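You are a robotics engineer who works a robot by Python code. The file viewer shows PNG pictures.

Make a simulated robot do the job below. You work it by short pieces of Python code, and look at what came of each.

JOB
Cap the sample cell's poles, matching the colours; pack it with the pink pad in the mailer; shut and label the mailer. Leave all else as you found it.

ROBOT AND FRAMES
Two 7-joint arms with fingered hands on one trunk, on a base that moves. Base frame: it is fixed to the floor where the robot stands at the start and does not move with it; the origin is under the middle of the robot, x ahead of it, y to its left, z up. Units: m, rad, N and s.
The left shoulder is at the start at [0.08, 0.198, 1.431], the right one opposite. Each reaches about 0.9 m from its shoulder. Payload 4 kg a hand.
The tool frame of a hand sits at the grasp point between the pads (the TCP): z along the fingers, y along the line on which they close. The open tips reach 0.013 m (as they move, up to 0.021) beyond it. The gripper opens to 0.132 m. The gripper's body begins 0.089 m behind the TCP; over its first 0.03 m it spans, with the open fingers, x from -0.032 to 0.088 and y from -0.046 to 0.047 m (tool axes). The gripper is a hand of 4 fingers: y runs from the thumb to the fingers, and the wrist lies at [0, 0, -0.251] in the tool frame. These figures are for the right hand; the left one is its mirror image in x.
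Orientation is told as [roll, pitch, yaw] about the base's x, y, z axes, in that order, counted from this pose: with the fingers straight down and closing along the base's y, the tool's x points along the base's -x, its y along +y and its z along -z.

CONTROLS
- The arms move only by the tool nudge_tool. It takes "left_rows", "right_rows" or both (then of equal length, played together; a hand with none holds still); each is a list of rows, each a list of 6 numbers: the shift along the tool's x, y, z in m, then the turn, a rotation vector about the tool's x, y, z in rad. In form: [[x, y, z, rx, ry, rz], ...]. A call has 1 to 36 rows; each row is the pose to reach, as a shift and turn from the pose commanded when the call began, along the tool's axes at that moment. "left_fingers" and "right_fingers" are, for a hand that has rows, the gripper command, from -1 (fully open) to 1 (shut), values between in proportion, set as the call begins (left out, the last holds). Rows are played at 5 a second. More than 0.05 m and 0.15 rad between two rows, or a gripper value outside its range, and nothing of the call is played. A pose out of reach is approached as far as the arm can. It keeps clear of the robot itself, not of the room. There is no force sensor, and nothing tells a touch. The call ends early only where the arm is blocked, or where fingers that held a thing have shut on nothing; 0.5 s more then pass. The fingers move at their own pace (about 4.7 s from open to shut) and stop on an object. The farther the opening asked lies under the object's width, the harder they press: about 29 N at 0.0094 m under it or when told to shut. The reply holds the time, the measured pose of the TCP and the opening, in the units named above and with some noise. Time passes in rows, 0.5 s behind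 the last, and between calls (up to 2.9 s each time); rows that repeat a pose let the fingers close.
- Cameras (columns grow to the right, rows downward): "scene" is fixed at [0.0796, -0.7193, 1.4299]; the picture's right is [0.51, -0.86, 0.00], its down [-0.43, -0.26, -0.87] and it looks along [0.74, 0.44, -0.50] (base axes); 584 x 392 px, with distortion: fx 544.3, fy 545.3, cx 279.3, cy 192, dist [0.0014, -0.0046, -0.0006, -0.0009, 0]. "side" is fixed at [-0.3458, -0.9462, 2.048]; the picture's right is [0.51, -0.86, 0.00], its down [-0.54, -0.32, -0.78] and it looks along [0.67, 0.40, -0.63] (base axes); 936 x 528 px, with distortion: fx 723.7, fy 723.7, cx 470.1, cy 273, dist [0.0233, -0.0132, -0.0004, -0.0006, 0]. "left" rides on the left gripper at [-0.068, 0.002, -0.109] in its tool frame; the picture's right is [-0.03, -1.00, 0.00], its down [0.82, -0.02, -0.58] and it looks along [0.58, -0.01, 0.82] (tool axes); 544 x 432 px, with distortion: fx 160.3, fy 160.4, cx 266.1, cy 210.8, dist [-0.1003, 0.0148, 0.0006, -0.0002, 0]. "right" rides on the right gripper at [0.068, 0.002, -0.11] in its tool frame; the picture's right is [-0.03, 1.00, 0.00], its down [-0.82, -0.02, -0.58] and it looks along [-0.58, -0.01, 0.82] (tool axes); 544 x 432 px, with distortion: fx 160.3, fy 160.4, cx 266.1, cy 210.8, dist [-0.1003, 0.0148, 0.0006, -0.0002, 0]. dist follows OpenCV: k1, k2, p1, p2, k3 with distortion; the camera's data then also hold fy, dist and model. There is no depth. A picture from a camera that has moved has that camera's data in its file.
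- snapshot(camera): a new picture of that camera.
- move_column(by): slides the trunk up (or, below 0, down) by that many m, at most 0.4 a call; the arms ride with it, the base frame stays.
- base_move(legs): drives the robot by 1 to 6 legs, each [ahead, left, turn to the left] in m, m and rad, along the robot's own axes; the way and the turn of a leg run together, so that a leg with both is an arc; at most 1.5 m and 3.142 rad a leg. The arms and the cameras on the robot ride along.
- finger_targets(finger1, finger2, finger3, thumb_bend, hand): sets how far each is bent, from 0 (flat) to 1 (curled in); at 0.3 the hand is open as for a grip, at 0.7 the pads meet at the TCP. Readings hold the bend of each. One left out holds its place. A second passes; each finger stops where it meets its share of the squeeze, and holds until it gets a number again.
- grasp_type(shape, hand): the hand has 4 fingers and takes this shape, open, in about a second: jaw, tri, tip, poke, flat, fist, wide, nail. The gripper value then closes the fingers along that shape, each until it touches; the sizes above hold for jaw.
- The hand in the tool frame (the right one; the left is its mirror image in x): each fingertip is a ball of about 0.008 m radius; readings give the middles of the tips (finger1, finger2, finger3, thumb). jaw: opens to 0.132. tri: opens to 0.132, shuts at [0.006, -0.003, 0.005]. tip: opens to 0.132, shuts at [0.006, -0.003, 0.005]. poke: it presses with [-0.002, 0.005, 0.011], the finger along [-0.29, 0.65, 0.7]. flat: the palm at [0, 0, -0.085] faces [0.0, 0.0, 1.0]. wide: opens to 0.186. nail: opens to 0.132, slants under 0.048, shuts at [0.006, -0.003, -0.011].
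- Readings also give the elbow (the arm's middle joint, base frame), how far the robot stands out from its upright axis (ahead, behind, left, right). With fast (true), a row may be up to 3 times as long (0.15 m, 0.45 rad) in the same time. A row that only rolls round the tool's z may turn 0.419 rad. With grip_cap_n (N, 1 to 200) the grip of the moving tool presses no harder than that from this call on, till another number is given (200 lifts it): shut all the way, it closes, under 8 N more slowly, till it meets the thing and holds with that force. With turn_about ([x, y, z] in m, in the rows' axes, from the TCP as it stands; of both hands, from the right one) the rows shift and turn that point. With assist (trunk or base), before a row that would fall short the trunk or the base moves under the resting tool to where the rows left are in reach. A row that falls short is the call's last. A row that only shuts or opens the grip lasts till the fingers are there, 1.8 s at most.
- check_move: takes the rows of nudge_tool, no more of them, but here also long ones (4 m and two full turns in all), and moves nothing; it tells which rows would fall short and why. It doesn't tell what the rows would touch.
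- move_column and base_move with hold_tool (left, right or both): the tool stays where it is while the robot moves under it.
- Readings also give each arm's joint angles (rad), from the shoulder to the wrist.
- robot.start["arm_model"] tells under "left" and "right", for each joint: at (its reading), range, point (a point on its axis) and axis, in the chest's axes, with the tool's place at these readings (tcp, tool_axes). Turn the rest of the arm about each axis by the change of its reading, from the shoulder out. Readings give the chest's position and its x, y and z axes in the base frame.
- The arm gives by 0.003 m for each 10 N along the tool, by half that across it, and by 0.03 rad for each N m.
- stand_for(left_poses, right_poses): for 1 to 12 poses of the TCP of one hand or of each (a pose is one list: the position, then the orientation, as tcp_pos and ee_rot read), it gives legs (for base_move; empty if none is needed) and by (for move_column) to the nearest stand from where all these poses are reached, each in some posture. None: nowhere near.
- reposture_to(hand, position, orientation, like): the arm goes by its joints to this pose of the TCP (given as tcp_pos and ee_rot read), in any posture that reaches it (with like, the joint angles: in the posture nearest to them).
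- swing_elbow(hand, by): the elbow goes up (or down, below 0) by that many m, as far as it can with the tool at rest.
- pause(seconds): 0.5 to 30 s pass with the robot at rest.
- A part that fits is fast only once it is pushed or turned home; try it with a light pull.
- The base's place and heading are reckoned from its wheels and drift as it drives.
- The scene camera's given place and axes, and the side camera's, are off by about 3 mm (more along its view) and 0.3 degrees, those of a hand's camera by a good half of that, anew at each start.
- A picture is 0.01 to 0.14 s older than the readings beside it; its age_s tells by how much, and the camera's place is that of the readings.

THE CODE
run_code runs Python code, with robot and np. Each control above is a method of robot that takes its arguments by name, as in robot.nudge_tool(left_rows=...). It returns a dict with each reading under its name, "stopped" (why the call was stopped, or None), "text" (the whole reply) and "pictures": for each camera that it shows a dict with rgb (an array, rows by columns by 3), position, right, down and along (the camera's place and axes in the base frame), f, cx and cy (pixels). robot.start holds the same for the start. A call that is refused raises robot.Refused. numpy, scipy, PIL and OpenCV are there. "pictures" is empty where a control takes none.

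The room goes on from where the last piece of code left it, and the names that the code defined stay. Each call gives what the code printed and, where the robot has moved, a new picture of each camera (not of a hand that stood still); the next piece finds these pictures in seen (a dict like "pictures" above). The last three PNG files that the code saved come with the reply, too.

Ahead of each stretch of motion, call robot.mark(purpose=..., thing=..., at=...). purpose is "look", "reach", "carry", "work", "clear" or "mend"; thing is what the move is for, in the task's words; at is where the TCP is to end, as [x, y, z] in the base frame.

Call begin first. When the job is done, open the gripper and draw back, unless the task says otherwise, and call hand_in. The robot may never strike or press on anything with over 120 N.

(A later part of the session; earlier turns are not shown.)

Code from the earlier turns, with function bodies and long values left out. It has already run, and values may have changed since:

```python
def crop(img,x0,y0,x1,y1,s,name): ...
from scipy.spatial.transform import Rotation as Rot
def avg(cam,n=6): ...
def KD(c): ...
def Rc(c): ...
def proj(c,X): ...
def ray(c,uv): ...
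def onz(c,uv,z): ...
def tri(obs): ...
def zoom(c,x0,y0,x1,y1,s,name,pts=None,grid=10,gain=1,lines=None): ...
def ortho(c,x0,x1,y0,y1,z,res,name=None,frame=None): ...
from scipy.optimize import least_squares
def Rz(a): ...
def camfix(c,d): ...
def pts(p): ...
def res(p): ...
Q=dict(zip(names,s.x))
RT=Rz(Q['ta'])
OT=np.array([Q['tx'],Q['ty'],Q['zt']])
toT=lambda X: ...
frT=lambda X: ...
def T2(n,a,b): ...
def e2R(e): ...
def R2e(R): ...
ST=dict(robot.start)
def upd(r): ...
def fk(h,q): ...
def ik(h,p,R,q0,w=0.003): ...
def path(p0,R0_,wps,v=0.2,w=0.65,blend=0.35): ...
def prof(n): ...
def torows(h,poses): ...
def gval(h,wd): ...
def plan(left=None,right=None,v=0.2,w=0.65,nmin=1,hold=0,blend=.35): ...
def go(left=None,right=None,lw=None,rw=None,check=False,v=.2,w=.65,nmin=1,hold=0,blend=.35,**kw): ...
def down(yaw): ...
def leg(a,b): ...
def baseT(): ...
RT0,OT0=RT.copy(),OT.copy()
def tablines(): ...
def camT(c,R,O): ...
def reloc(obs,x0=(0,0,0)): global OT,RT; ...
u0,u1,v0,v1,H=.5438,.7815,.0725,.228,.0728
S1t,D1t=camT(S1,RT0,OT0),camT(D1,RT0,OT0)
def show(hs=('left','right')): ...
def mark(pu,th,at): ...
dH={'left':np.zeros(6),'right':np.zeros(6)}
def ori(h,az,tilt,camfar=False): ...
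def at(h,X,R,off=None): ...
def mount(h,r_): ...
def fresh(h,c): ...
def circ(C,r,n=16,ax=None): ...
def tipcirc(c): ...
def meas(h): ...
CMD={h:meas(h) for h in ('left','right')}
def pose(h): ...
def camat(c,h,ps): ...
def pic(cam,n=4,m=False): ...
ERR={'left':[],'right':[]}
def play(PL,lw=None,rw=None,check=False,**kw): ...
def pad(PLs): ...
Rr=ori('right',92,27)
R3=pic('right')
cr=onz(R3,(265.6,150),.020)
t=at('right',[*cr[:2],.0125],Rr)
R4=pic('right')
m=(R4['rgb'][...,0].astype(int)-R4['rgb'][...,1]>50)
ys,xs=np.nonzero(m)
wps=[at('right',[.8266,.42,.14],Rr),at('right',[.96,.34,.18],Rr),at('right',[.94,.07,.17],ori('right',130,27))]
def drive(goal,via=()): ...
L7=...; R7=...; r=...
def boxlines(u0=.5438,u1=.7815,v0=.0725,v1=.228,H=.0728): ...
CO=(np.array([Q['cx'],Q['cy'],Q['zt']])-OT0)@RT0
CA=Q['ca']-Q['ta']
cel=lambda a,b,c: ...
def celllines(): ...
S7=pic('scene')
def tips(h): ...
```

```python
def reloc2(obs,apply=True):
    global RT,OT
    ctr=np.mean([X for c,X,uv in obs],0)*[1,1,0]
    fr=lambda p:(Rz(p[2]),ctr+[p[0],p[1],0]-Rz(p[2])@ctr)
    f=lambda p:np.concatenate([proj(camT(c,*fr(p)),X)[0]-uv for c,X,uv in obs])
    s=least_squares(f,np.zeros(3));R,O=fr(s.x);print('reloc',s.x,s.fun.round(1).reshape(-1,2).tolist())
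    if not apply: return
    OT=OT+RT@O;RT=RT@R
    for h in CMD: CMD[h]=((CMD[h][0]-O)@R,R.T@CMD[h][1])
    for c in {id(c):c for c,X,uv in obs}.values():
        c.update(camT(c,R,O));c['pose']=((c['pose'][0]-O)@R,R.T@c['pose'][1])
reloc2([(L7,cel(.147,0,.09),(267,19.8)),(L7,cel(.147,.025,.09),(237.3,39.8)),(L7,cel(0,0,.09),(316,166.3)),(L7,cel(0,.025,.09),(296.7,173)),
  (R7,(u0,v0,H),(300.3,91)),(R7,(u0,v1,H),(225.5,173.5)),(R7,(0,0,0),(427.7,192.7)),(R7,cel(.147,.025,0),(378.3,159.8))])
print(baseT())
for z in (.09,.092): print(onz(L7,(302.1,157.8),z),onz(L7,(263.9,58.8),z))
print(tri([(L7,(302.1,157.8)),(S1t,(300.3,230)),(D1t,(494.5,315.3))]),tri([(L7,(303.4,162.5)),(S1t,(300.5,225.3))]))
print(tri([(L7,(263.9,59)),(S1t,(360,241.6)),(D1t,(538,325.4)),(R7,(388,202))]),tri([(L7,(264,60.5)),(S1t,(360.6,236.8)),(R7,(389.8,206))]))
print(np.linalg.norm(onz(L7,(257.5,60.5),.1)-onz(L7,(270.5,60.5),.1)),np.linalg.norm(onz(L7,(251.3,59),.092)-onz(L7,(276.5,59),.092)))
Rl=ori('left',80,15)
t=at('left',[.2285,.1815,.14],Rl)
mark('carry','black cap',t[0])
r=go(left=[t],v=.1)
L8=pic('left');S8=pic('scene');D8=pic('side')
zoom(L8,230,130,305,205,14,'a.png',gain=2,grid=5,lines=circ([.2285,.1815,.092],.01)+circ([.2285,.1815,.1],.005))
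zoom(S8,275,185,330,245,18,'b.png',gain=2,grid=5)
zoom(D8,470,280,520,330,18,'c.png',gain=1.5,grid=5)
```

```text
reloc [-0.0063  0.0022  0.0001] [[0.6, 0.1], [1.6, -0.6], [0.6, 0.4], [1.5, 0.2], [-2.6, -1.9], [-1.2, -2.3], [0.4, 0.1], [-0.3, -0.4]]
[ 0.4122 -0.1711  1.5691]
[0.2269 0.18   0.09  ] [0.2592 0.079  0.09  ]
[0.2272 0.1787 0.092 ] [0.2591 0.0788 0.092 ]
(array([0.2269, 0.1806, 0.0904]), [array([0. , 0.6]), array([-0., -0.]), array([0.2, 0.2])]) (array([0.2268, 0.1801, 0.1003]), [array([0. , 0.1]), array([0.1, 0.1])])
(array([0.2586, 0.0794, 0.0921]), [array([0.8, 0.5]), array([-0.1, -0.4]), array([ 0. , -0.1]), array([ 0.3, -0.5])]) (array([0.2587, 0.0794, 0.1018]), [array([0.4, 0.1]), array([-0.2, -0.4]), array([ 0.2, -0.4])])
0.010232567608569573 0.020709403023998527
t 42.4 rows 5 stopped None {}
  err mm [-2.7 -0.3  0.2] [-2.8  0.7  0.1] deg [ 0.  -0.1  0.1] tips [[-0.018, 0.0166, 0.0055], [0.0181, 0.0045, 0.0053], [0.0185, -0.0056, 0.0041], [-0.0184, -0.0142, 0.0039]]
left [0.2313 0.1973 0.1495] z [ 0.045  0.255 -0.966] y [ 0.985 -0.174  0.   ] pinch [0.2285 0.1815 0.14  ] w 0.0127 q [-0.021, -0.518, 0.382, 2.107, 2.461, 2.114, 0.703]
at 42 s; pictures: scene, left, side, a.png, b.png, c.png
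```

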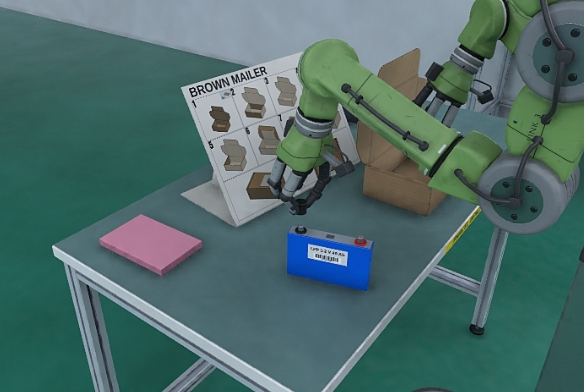

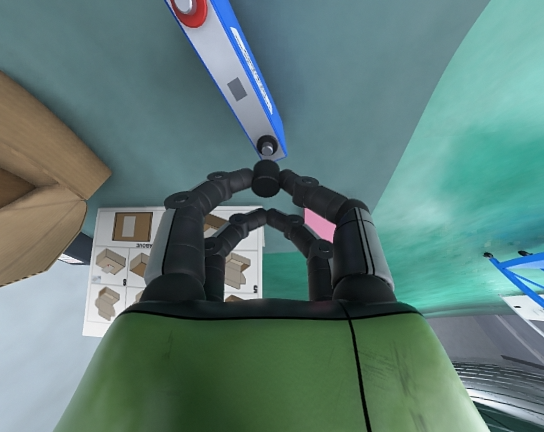

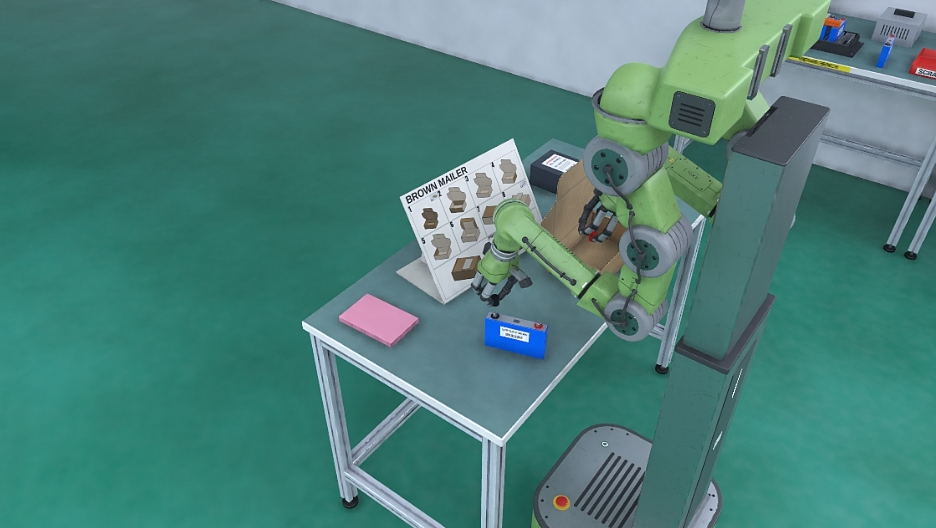

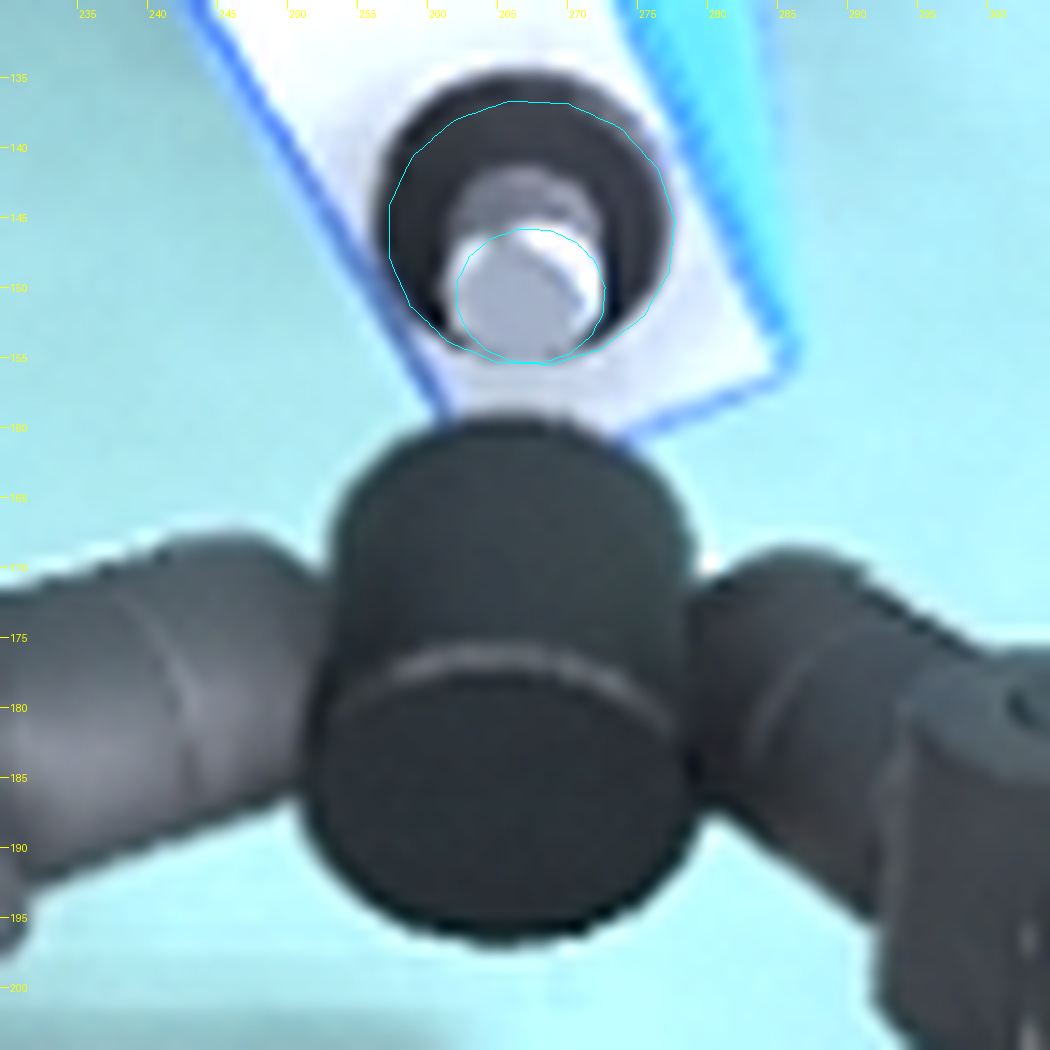

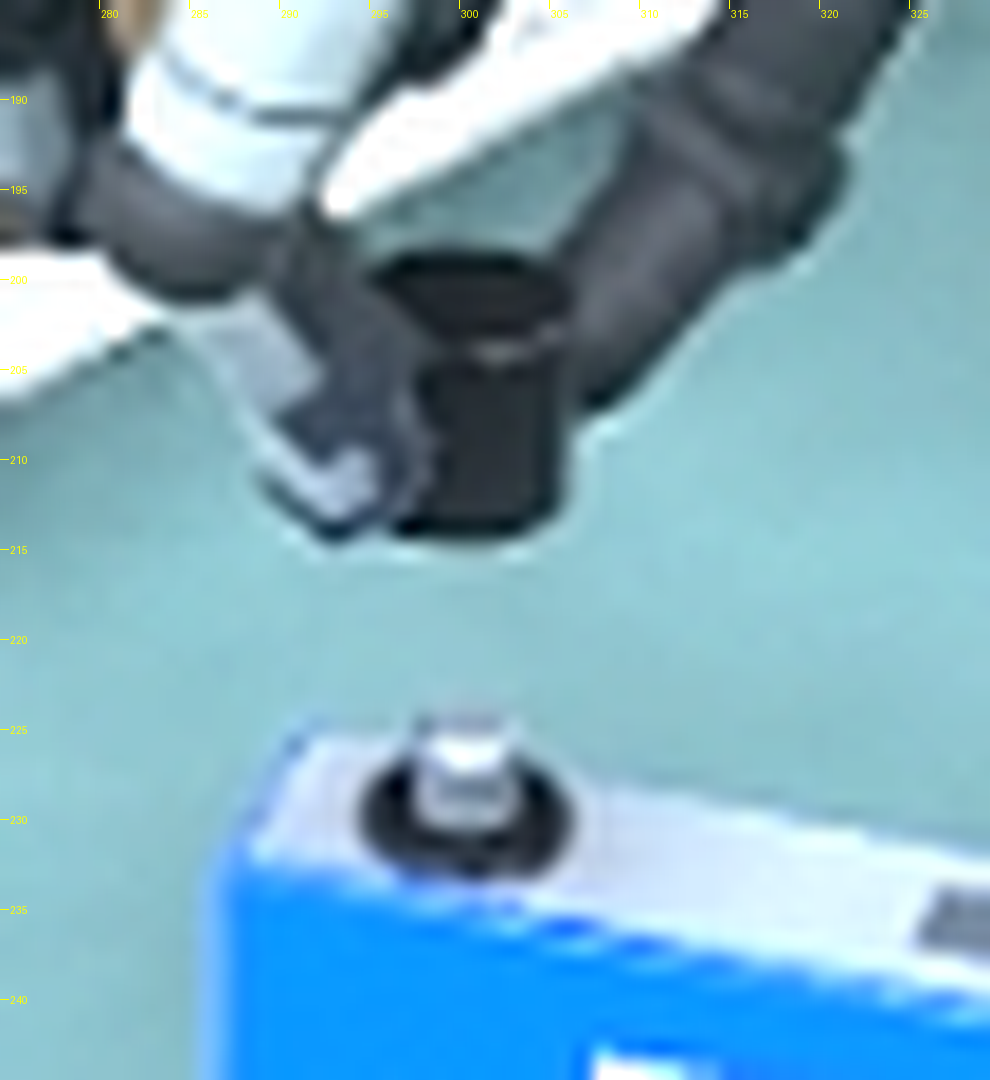

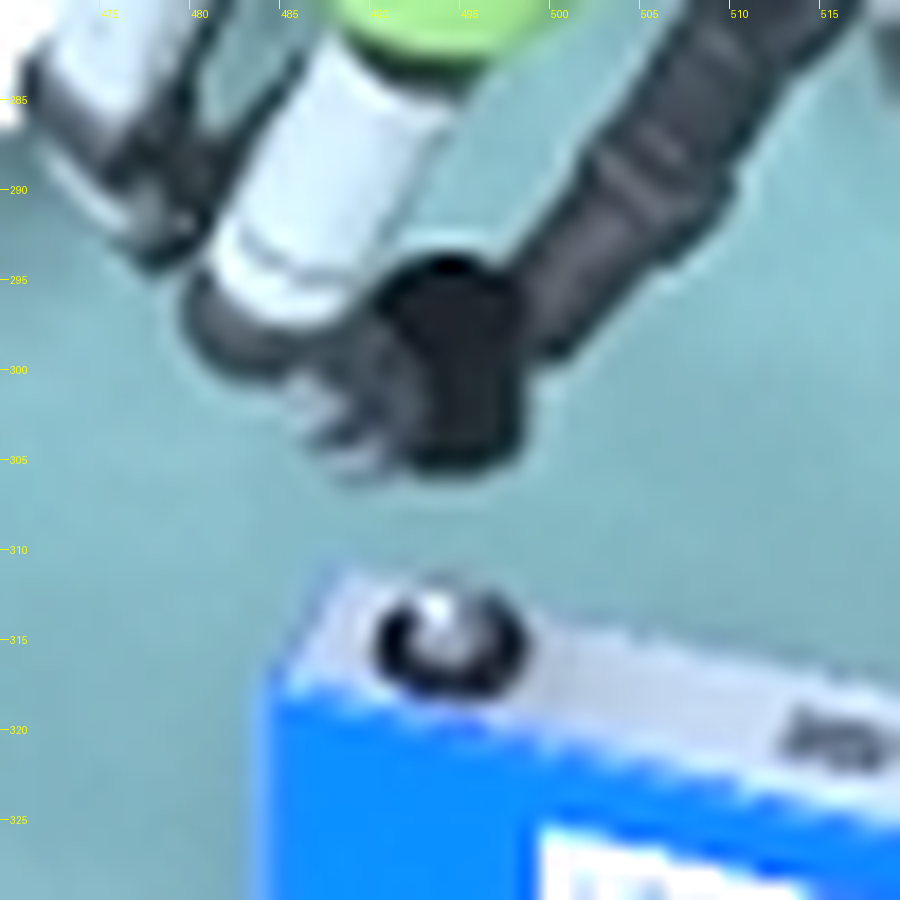

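```python
capb=onz(L8,(266.0,169.3),.1275);capt=onz(L8,(265.4,186.2),.1475);stud=onz(L8,(266.8,150.4),.101);col=onz(L8,(266.9,145.5),.092)
print(capb,capt,stud,col)
d=(stud+col)/2-capb;d[2]=0;print(d)
XB=np.array([.2285,.1815,0])+d
t=at('left',XB+[0,0,.105],Rl)
mark('work','black cap',at('left',XB+[0,0,.099],Rl)[0])
zs=[.134,.126,.119,.115,.112,.109,.106,.104,.102,.100,.099]
r=play({'left':[at('left',XB+[0,0,z],Rl) for z in zs]},lw=0,grip_cap_n=25)
L9=pic('left');S9=pic('scene')
zoom(L9,230,140,305,215,14,'a.png',gain=2,grid=5)
zoom(S9,275,195,330,250,18,'b.png',gain=2,grid=5)
```

```text
[0.2298 0.1826 0.1275] [0.2301 0.1833 0.1475] [0.2289 0.1805 0.101 ] [0.2289 0.1804 0.092 ]
[-0.0009 -0.0021  0.    ]
t 44.8 rows 11 stopped None {}
  err mm [-3.6 -0.5  5.3] [-4.   0.7  3.6] deg [ 0.2 -0.1  0.1] tips [[-0.0178, 0.0172, 0.0038], [0.0188, 0.0056, 0.0033], [0.0179, -0.0047, 0.0025], [-0.0183, -0.0127, 0.0028]]
left [0.2304 0.1952 0.1085] z [ 0.045  0.255 -0.966] y [ 0.985 -0.174  0.   ] pinch [0.2276 0.1794 0.099 ] w 0.0133 q [-0.016, -0.501, 0.295, 2.058, 2.555, 1.937, 0.787]
at 45 s; pictures: scene, left, side, a.png, b.png
```

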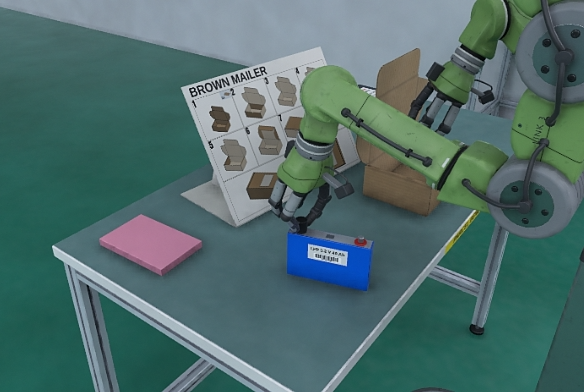

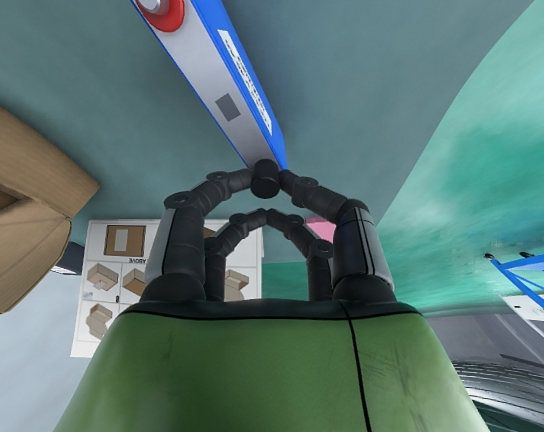

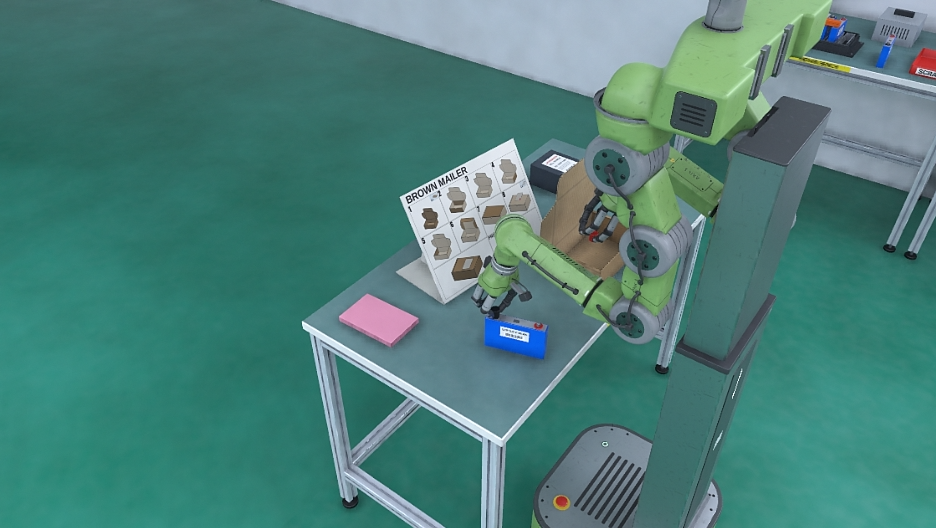

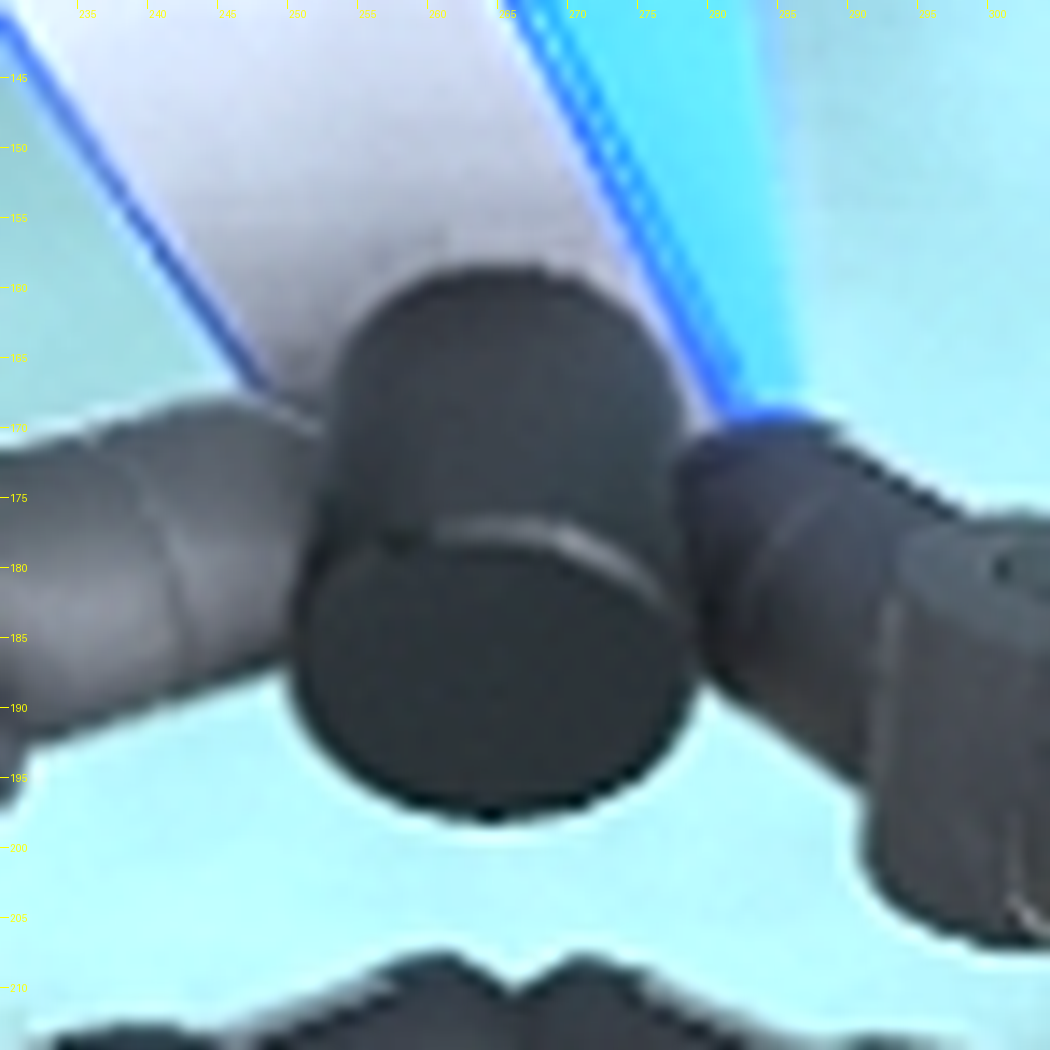

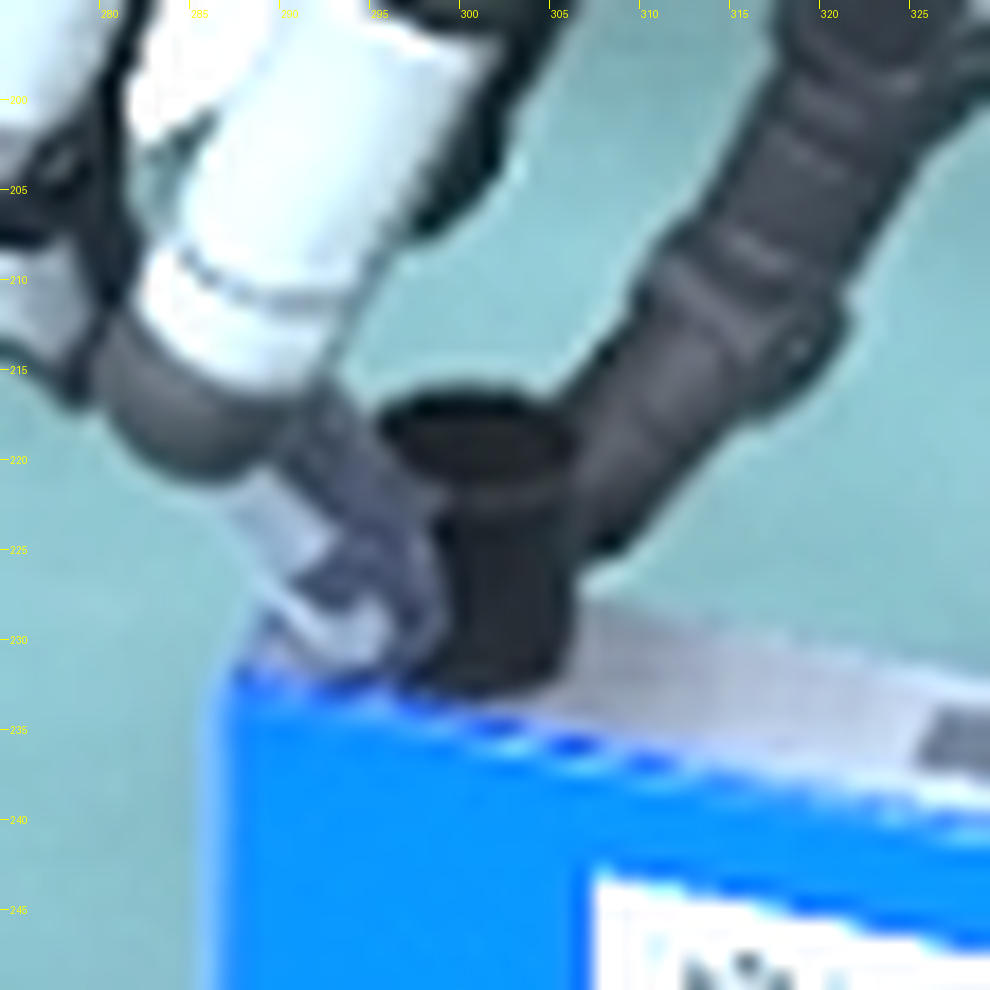

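```python
mark('work','black cap',at('left',XB+[0,0,.109],Rl)[0])
r=play({'left':[at('left',XB+[0,0,z],Rl) for z in [.103,.104,.104,.1045,.106,.1075,.109]]},lw=0,grip_cap_n=1.5)
L10=pic('left');S10=pic('scene')
zoom(L10,230,140,305,215,14,'a.png',gain=2,grid=5)
zoom(S10,275,195,330,250,18,'b.png',gain=2,grid=5)
```

```text
t 47.3 rows 7 stopped None {}
  err mm [-4.2  1.1 -0.5] [-2.4  2.4 -0.6] deg [ 0.2 -0.   0.1] tips [[-0.0182, 0.0184, 0.005], [0.0175, 0.0067, 0.0047], [0.0185, -0.0069, 0.0054], [-0.0189, -0.0157, 0.005]]
left [0.2304 0.1952 0.1185] z [ 0.045  0.255 -0.966] y [ 0.985 -0.174  0.   ] pinch [0.2276 0.1794 0.109 ] w 0.0125 q [-0.019, -0.504, 0.309, 2.066, 2.541, 1.963, 0.778]
at 47 s; pictures: scene, left, side, a.png, b.png
```

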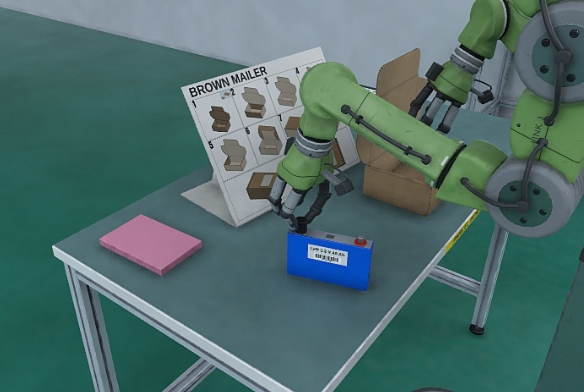

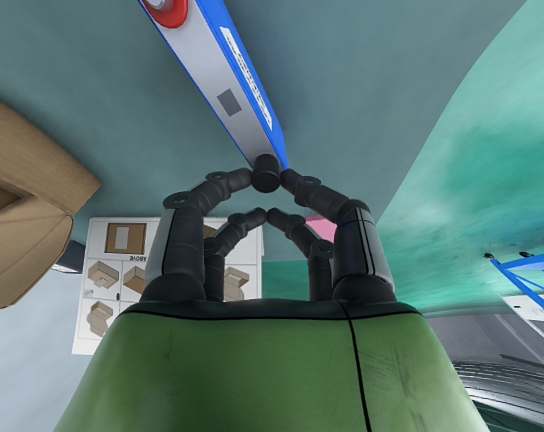

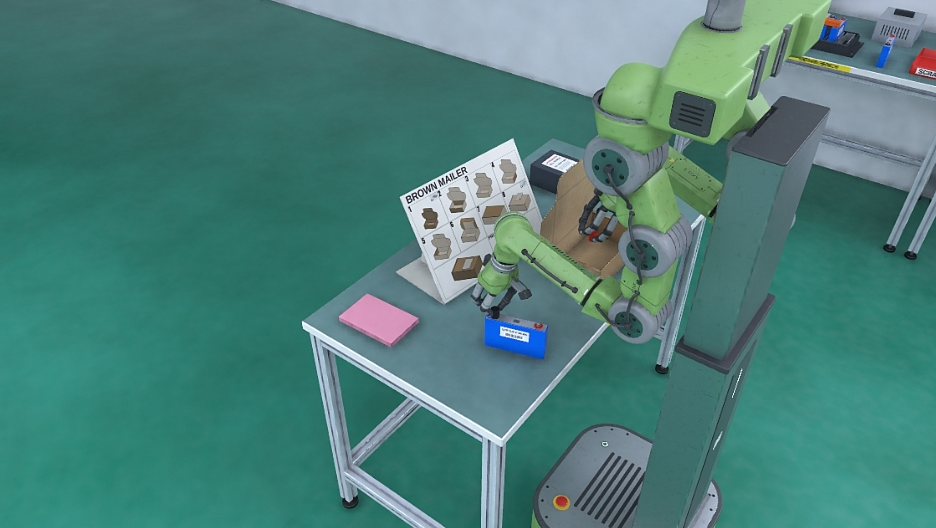

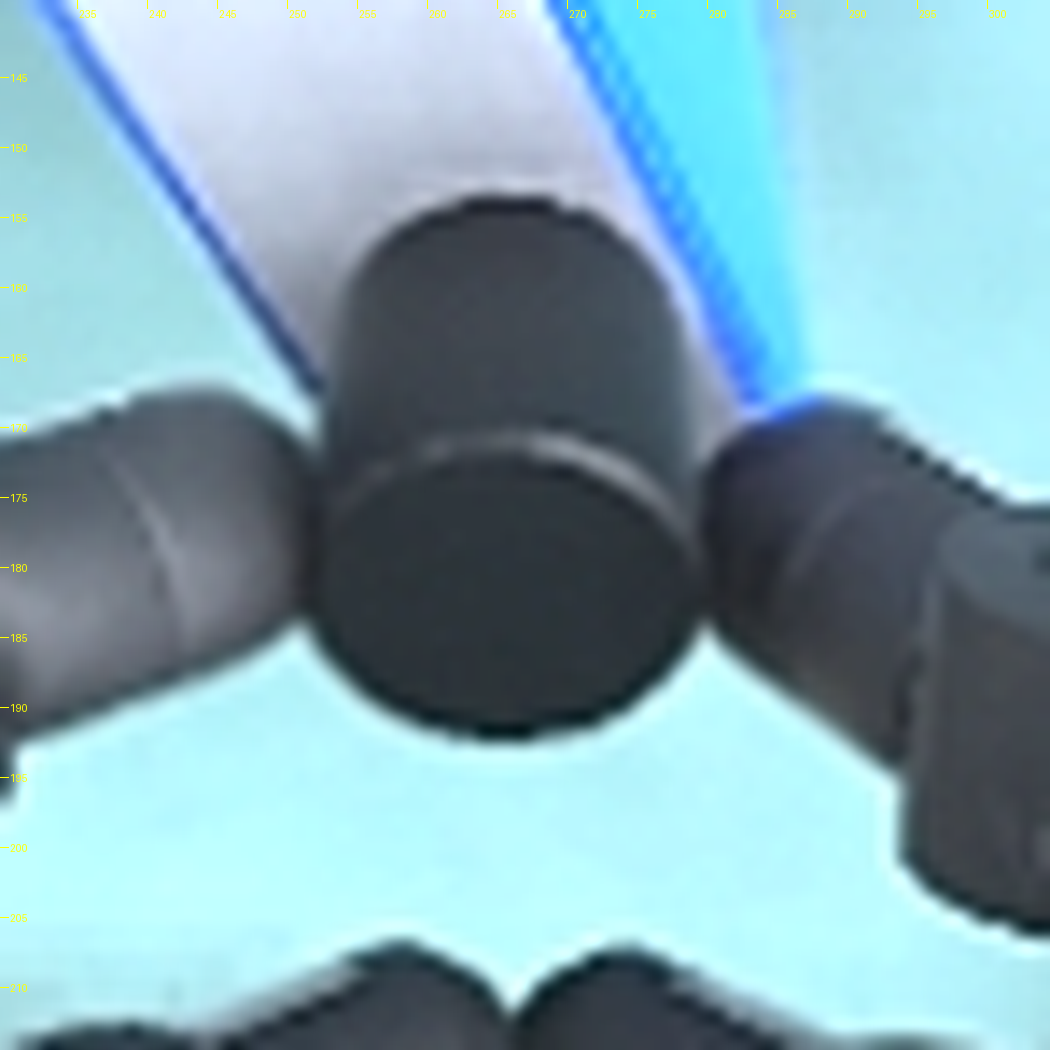

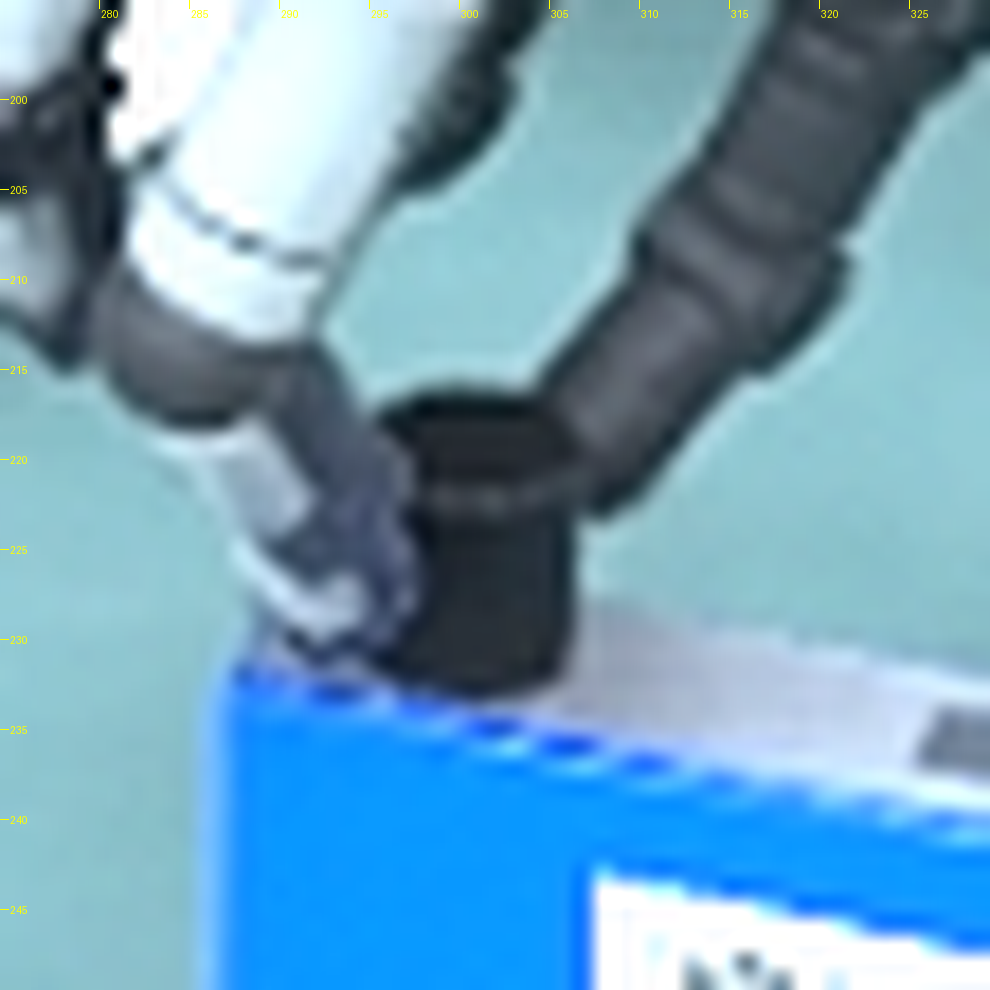

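```python
PO=(np.array([Q['px'],Q['py'],Q['zt']])-OT0)@RT0;PA=Q['pa']-Q['ta']
pd_=lambda a,b,c:PO+Rz(PA)@np.array([a,b,c]);PC=pd_(.0545,.084,0);print(PC)
Rp=ori('left',90+np.degrees(PA),0);Rr=ori('right',155,27)
pl=plan(left=[at('left',[.222,.19,.15],Rl),(PC+[0,0,.125],Rp)],blend=.5)['left']
pr=plan(right=[at('right',[.29,.08,.165],Rr),at('right',[.2595,.0795,.135],Rr)],blend=.5)['right']
PL=pad({'left':(pl,0),'right':(pr,5)})
if play(PL,check=True):
    mark('clear','black cap',pose('left')[0])
    r=upd(robot.grasp_type(shape='jaw',hand='left'));print(r['time'],r['left_gripper_width'])
    mark('carry','red cap',pr[-1][0])
    r=play(PL)
    R8=pic('right');S8=pic('scene');D8=pic('side');L11=pic('left')
    zoom(R8,230,120,305,205,13,'a.png',gain=1.3,grid=5,lines=circ([.2595,.0795,.092],.0103)+circ([.2595,.0795,.101],.005))
    zoom(S8,335,195,390,255,18,'b.png',gain=1.6,grid=5)
```

```text
[0.1157 0.4578 0.    ]
15 every row is in reach
48.2 0.1224
t 52.7 rows 15 stopped None {}
  err mm [-3.6  0.8  0.6] [-4.1  1.9  0.1] deg [ 0.1 -0.2 -0.3] tips [[-0.0186, 0.0736, 0.0042], [0.0181, 0.0732, 0.005], [0.0183, -0.0736, 0.0049], [-0.0197, -0.0741, 0.0051]]
  err mm [-1.4 -1.1  1.3] [-2.5 -2.   1.4] deg [ 0.3 -0.4  0.2] tips [[0.0177, 0.0159, 0.0053], [-0.0175, 0.0051, 0.0031], [-0.018, -0.0041, 0.003], [0.0177, -0.0151, 0.0051]]
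left [0.1157 0.4578 0.125 ] z [-0. -0. -1.] y [ 0.999  0.043 -0.   ] pinch [0.1164 0.4398 0.12  ] w 0.1312 q [0.178, 0.688, 0.098, 0.827, 2.503, 1.965, 0.787]
right [0.247  0.0853 0.1476] z [-0.411  0.192 -0.891] y [-0.423 -0.906  0.   ] pinch [0.2595 0.0795 0.135 ] w 0.0125 q [-1.124, -0.284, 0.29, 1.944, 2.585, 1.785, 1.004]
at 53 s; pictures: scene, right, left, side, a.png, b.png
```

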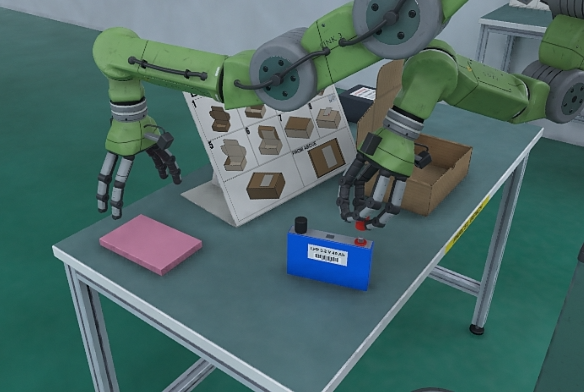

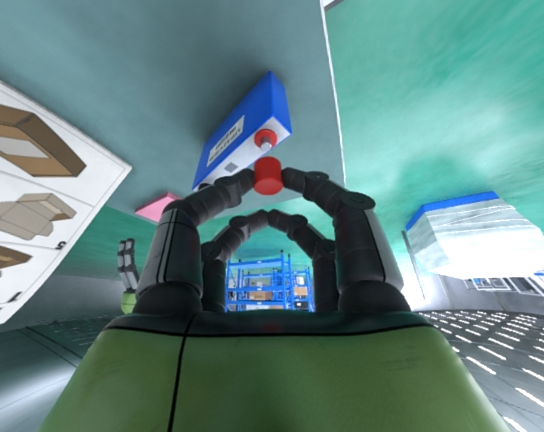

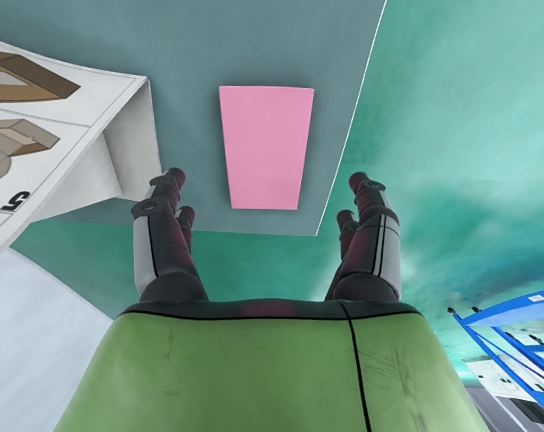

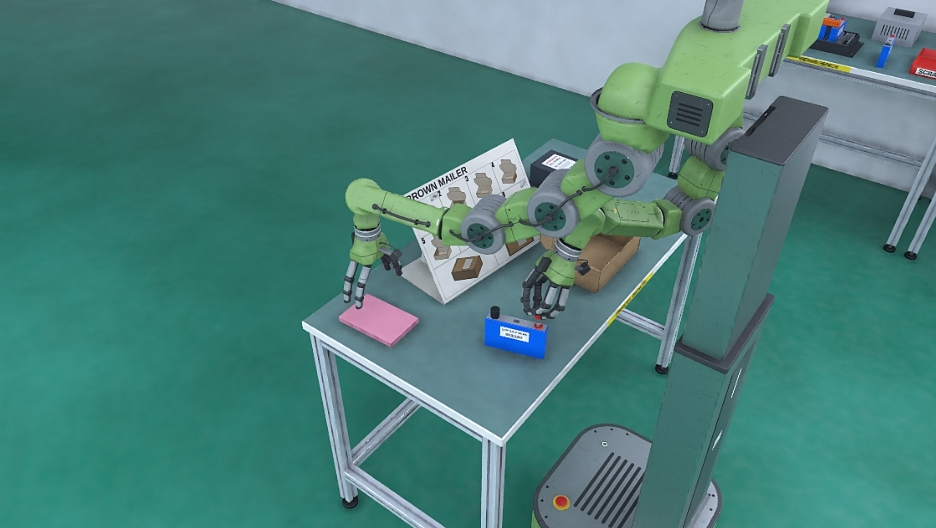

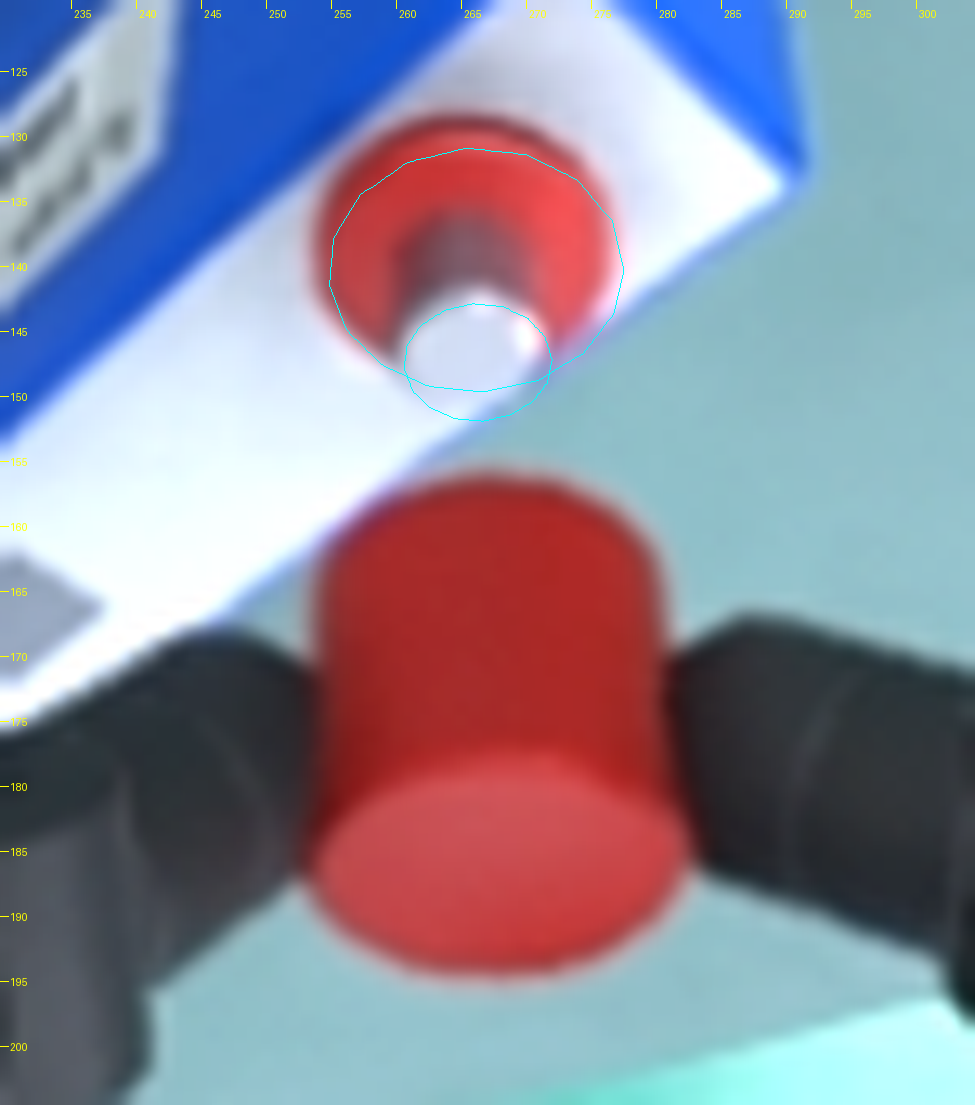

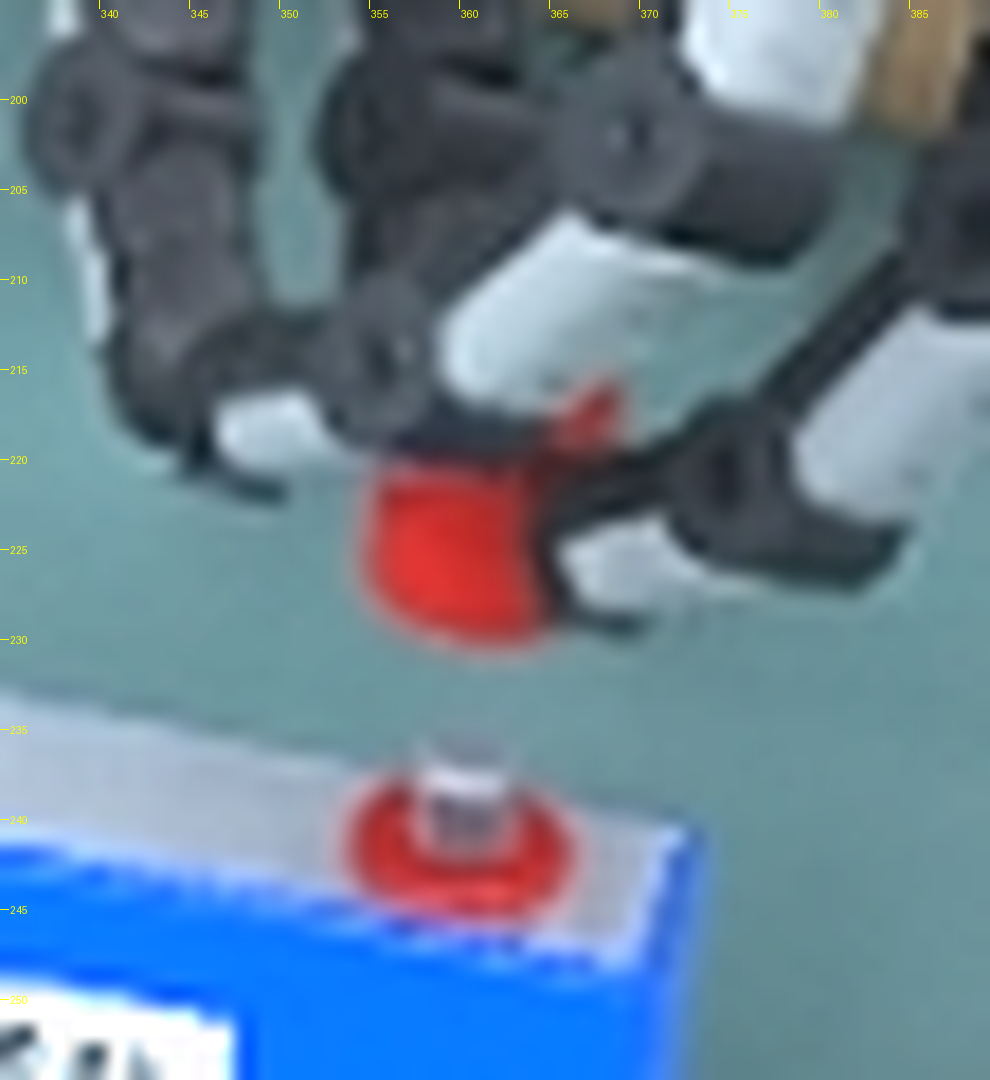

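```python
a_,e1=tri([(R8,(267.1,165.2)),(S8,(361.0,226.8))]);b_,e2=tri([(R8,(265.2,138.8)),(S8,(360,241.3))]);c_,e3=tri([(R8,(265.7,146.1)),(S8,(360.5,236.7))])
print(a_,b_,c_,e1,e2,e3)
capb=onz(R8,(267.1,165.2),.1225);capt=onz(R8,(267.7,186),.1425);stud=onz(R8,(265.7,146.1),.1005);col=onz(R8,(265.2,138.8),.091)
print(capb,capt,stud,col)
d1=(stud+col)/2-capb;d2=(b_+c_)/2-a_;print(d1,d2)
d=(d1+d2)/2;d[2]=0
if np.linalg.norm((d1-d2)[:2])<.002:
    XR=np.array([.2595,.0795,0])+d;fw=np.array([-.906,.423,0])
    zs=[.13,.123,.117,.114,.111,.108,.105,.103,.101,.099,.098]
    rows=[at('right',XR+[0,0,z]+fw*max(0,.104-z)*.15,Rr) for z in zs]
    mark('work','red cap',rows[-1][0])
    r=play({'right':rows},rw=0,grip_cap_n=25)
    R9=pic('right');S9=pic('scene')
    zoom(R9,230,130,305,215,13,'a.png',gain=1.3,grid=5)
    zoom(S9,335,205,390,260,18,'b.png',gain=1.6,grid=5)
```

```text
[0.2584 0.0797 0.1211] [0.2605 0.08   0.0903] [0.2603 0.0798 0.1   ] [array([-0.1,  0.1]), array([0.1, 0. ])] [array([-0.1,  0.1]), array([0.1, 0.1])] [array([-0.1,  0.1]), array([0.1, 0.1])]
[0.2598 0.0789 0.1225] [0.2589 0.0792 0.1425] [0.2607 0.0794 0.1005] [0.2611 0.0796 0.091 ]
[ 0.0011  0.0006 -0.0267] [ 0.002   0.0002 -0.026 ]
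t 55.1 rows 11 stopped None {}
  err mm [-0.4  0.4  6.5] [-0.9 -0.4  7. ] deg [ 0.2 -0.3  0.2] tips [[0.0183, 0.0156, 0.0037], [-0.0175, 0.0051, 0.0031], [-0.018, -0.0041, 0.003], [0.0182, -0.0144, 0.0038]]
right [0.2478 0.0861 0.1106] z [-0.411  0.192 -0.891] y [-0.423 -0.906  0.   ] pinch [0.2603 0.0803 0.098 ] w 0.0126 q [-1.115, -0.272, 0.234, 1.888, 2.649, 1.651, 1.054]
at 55 s; pictures: scene, right, side, a.png, b.png
```

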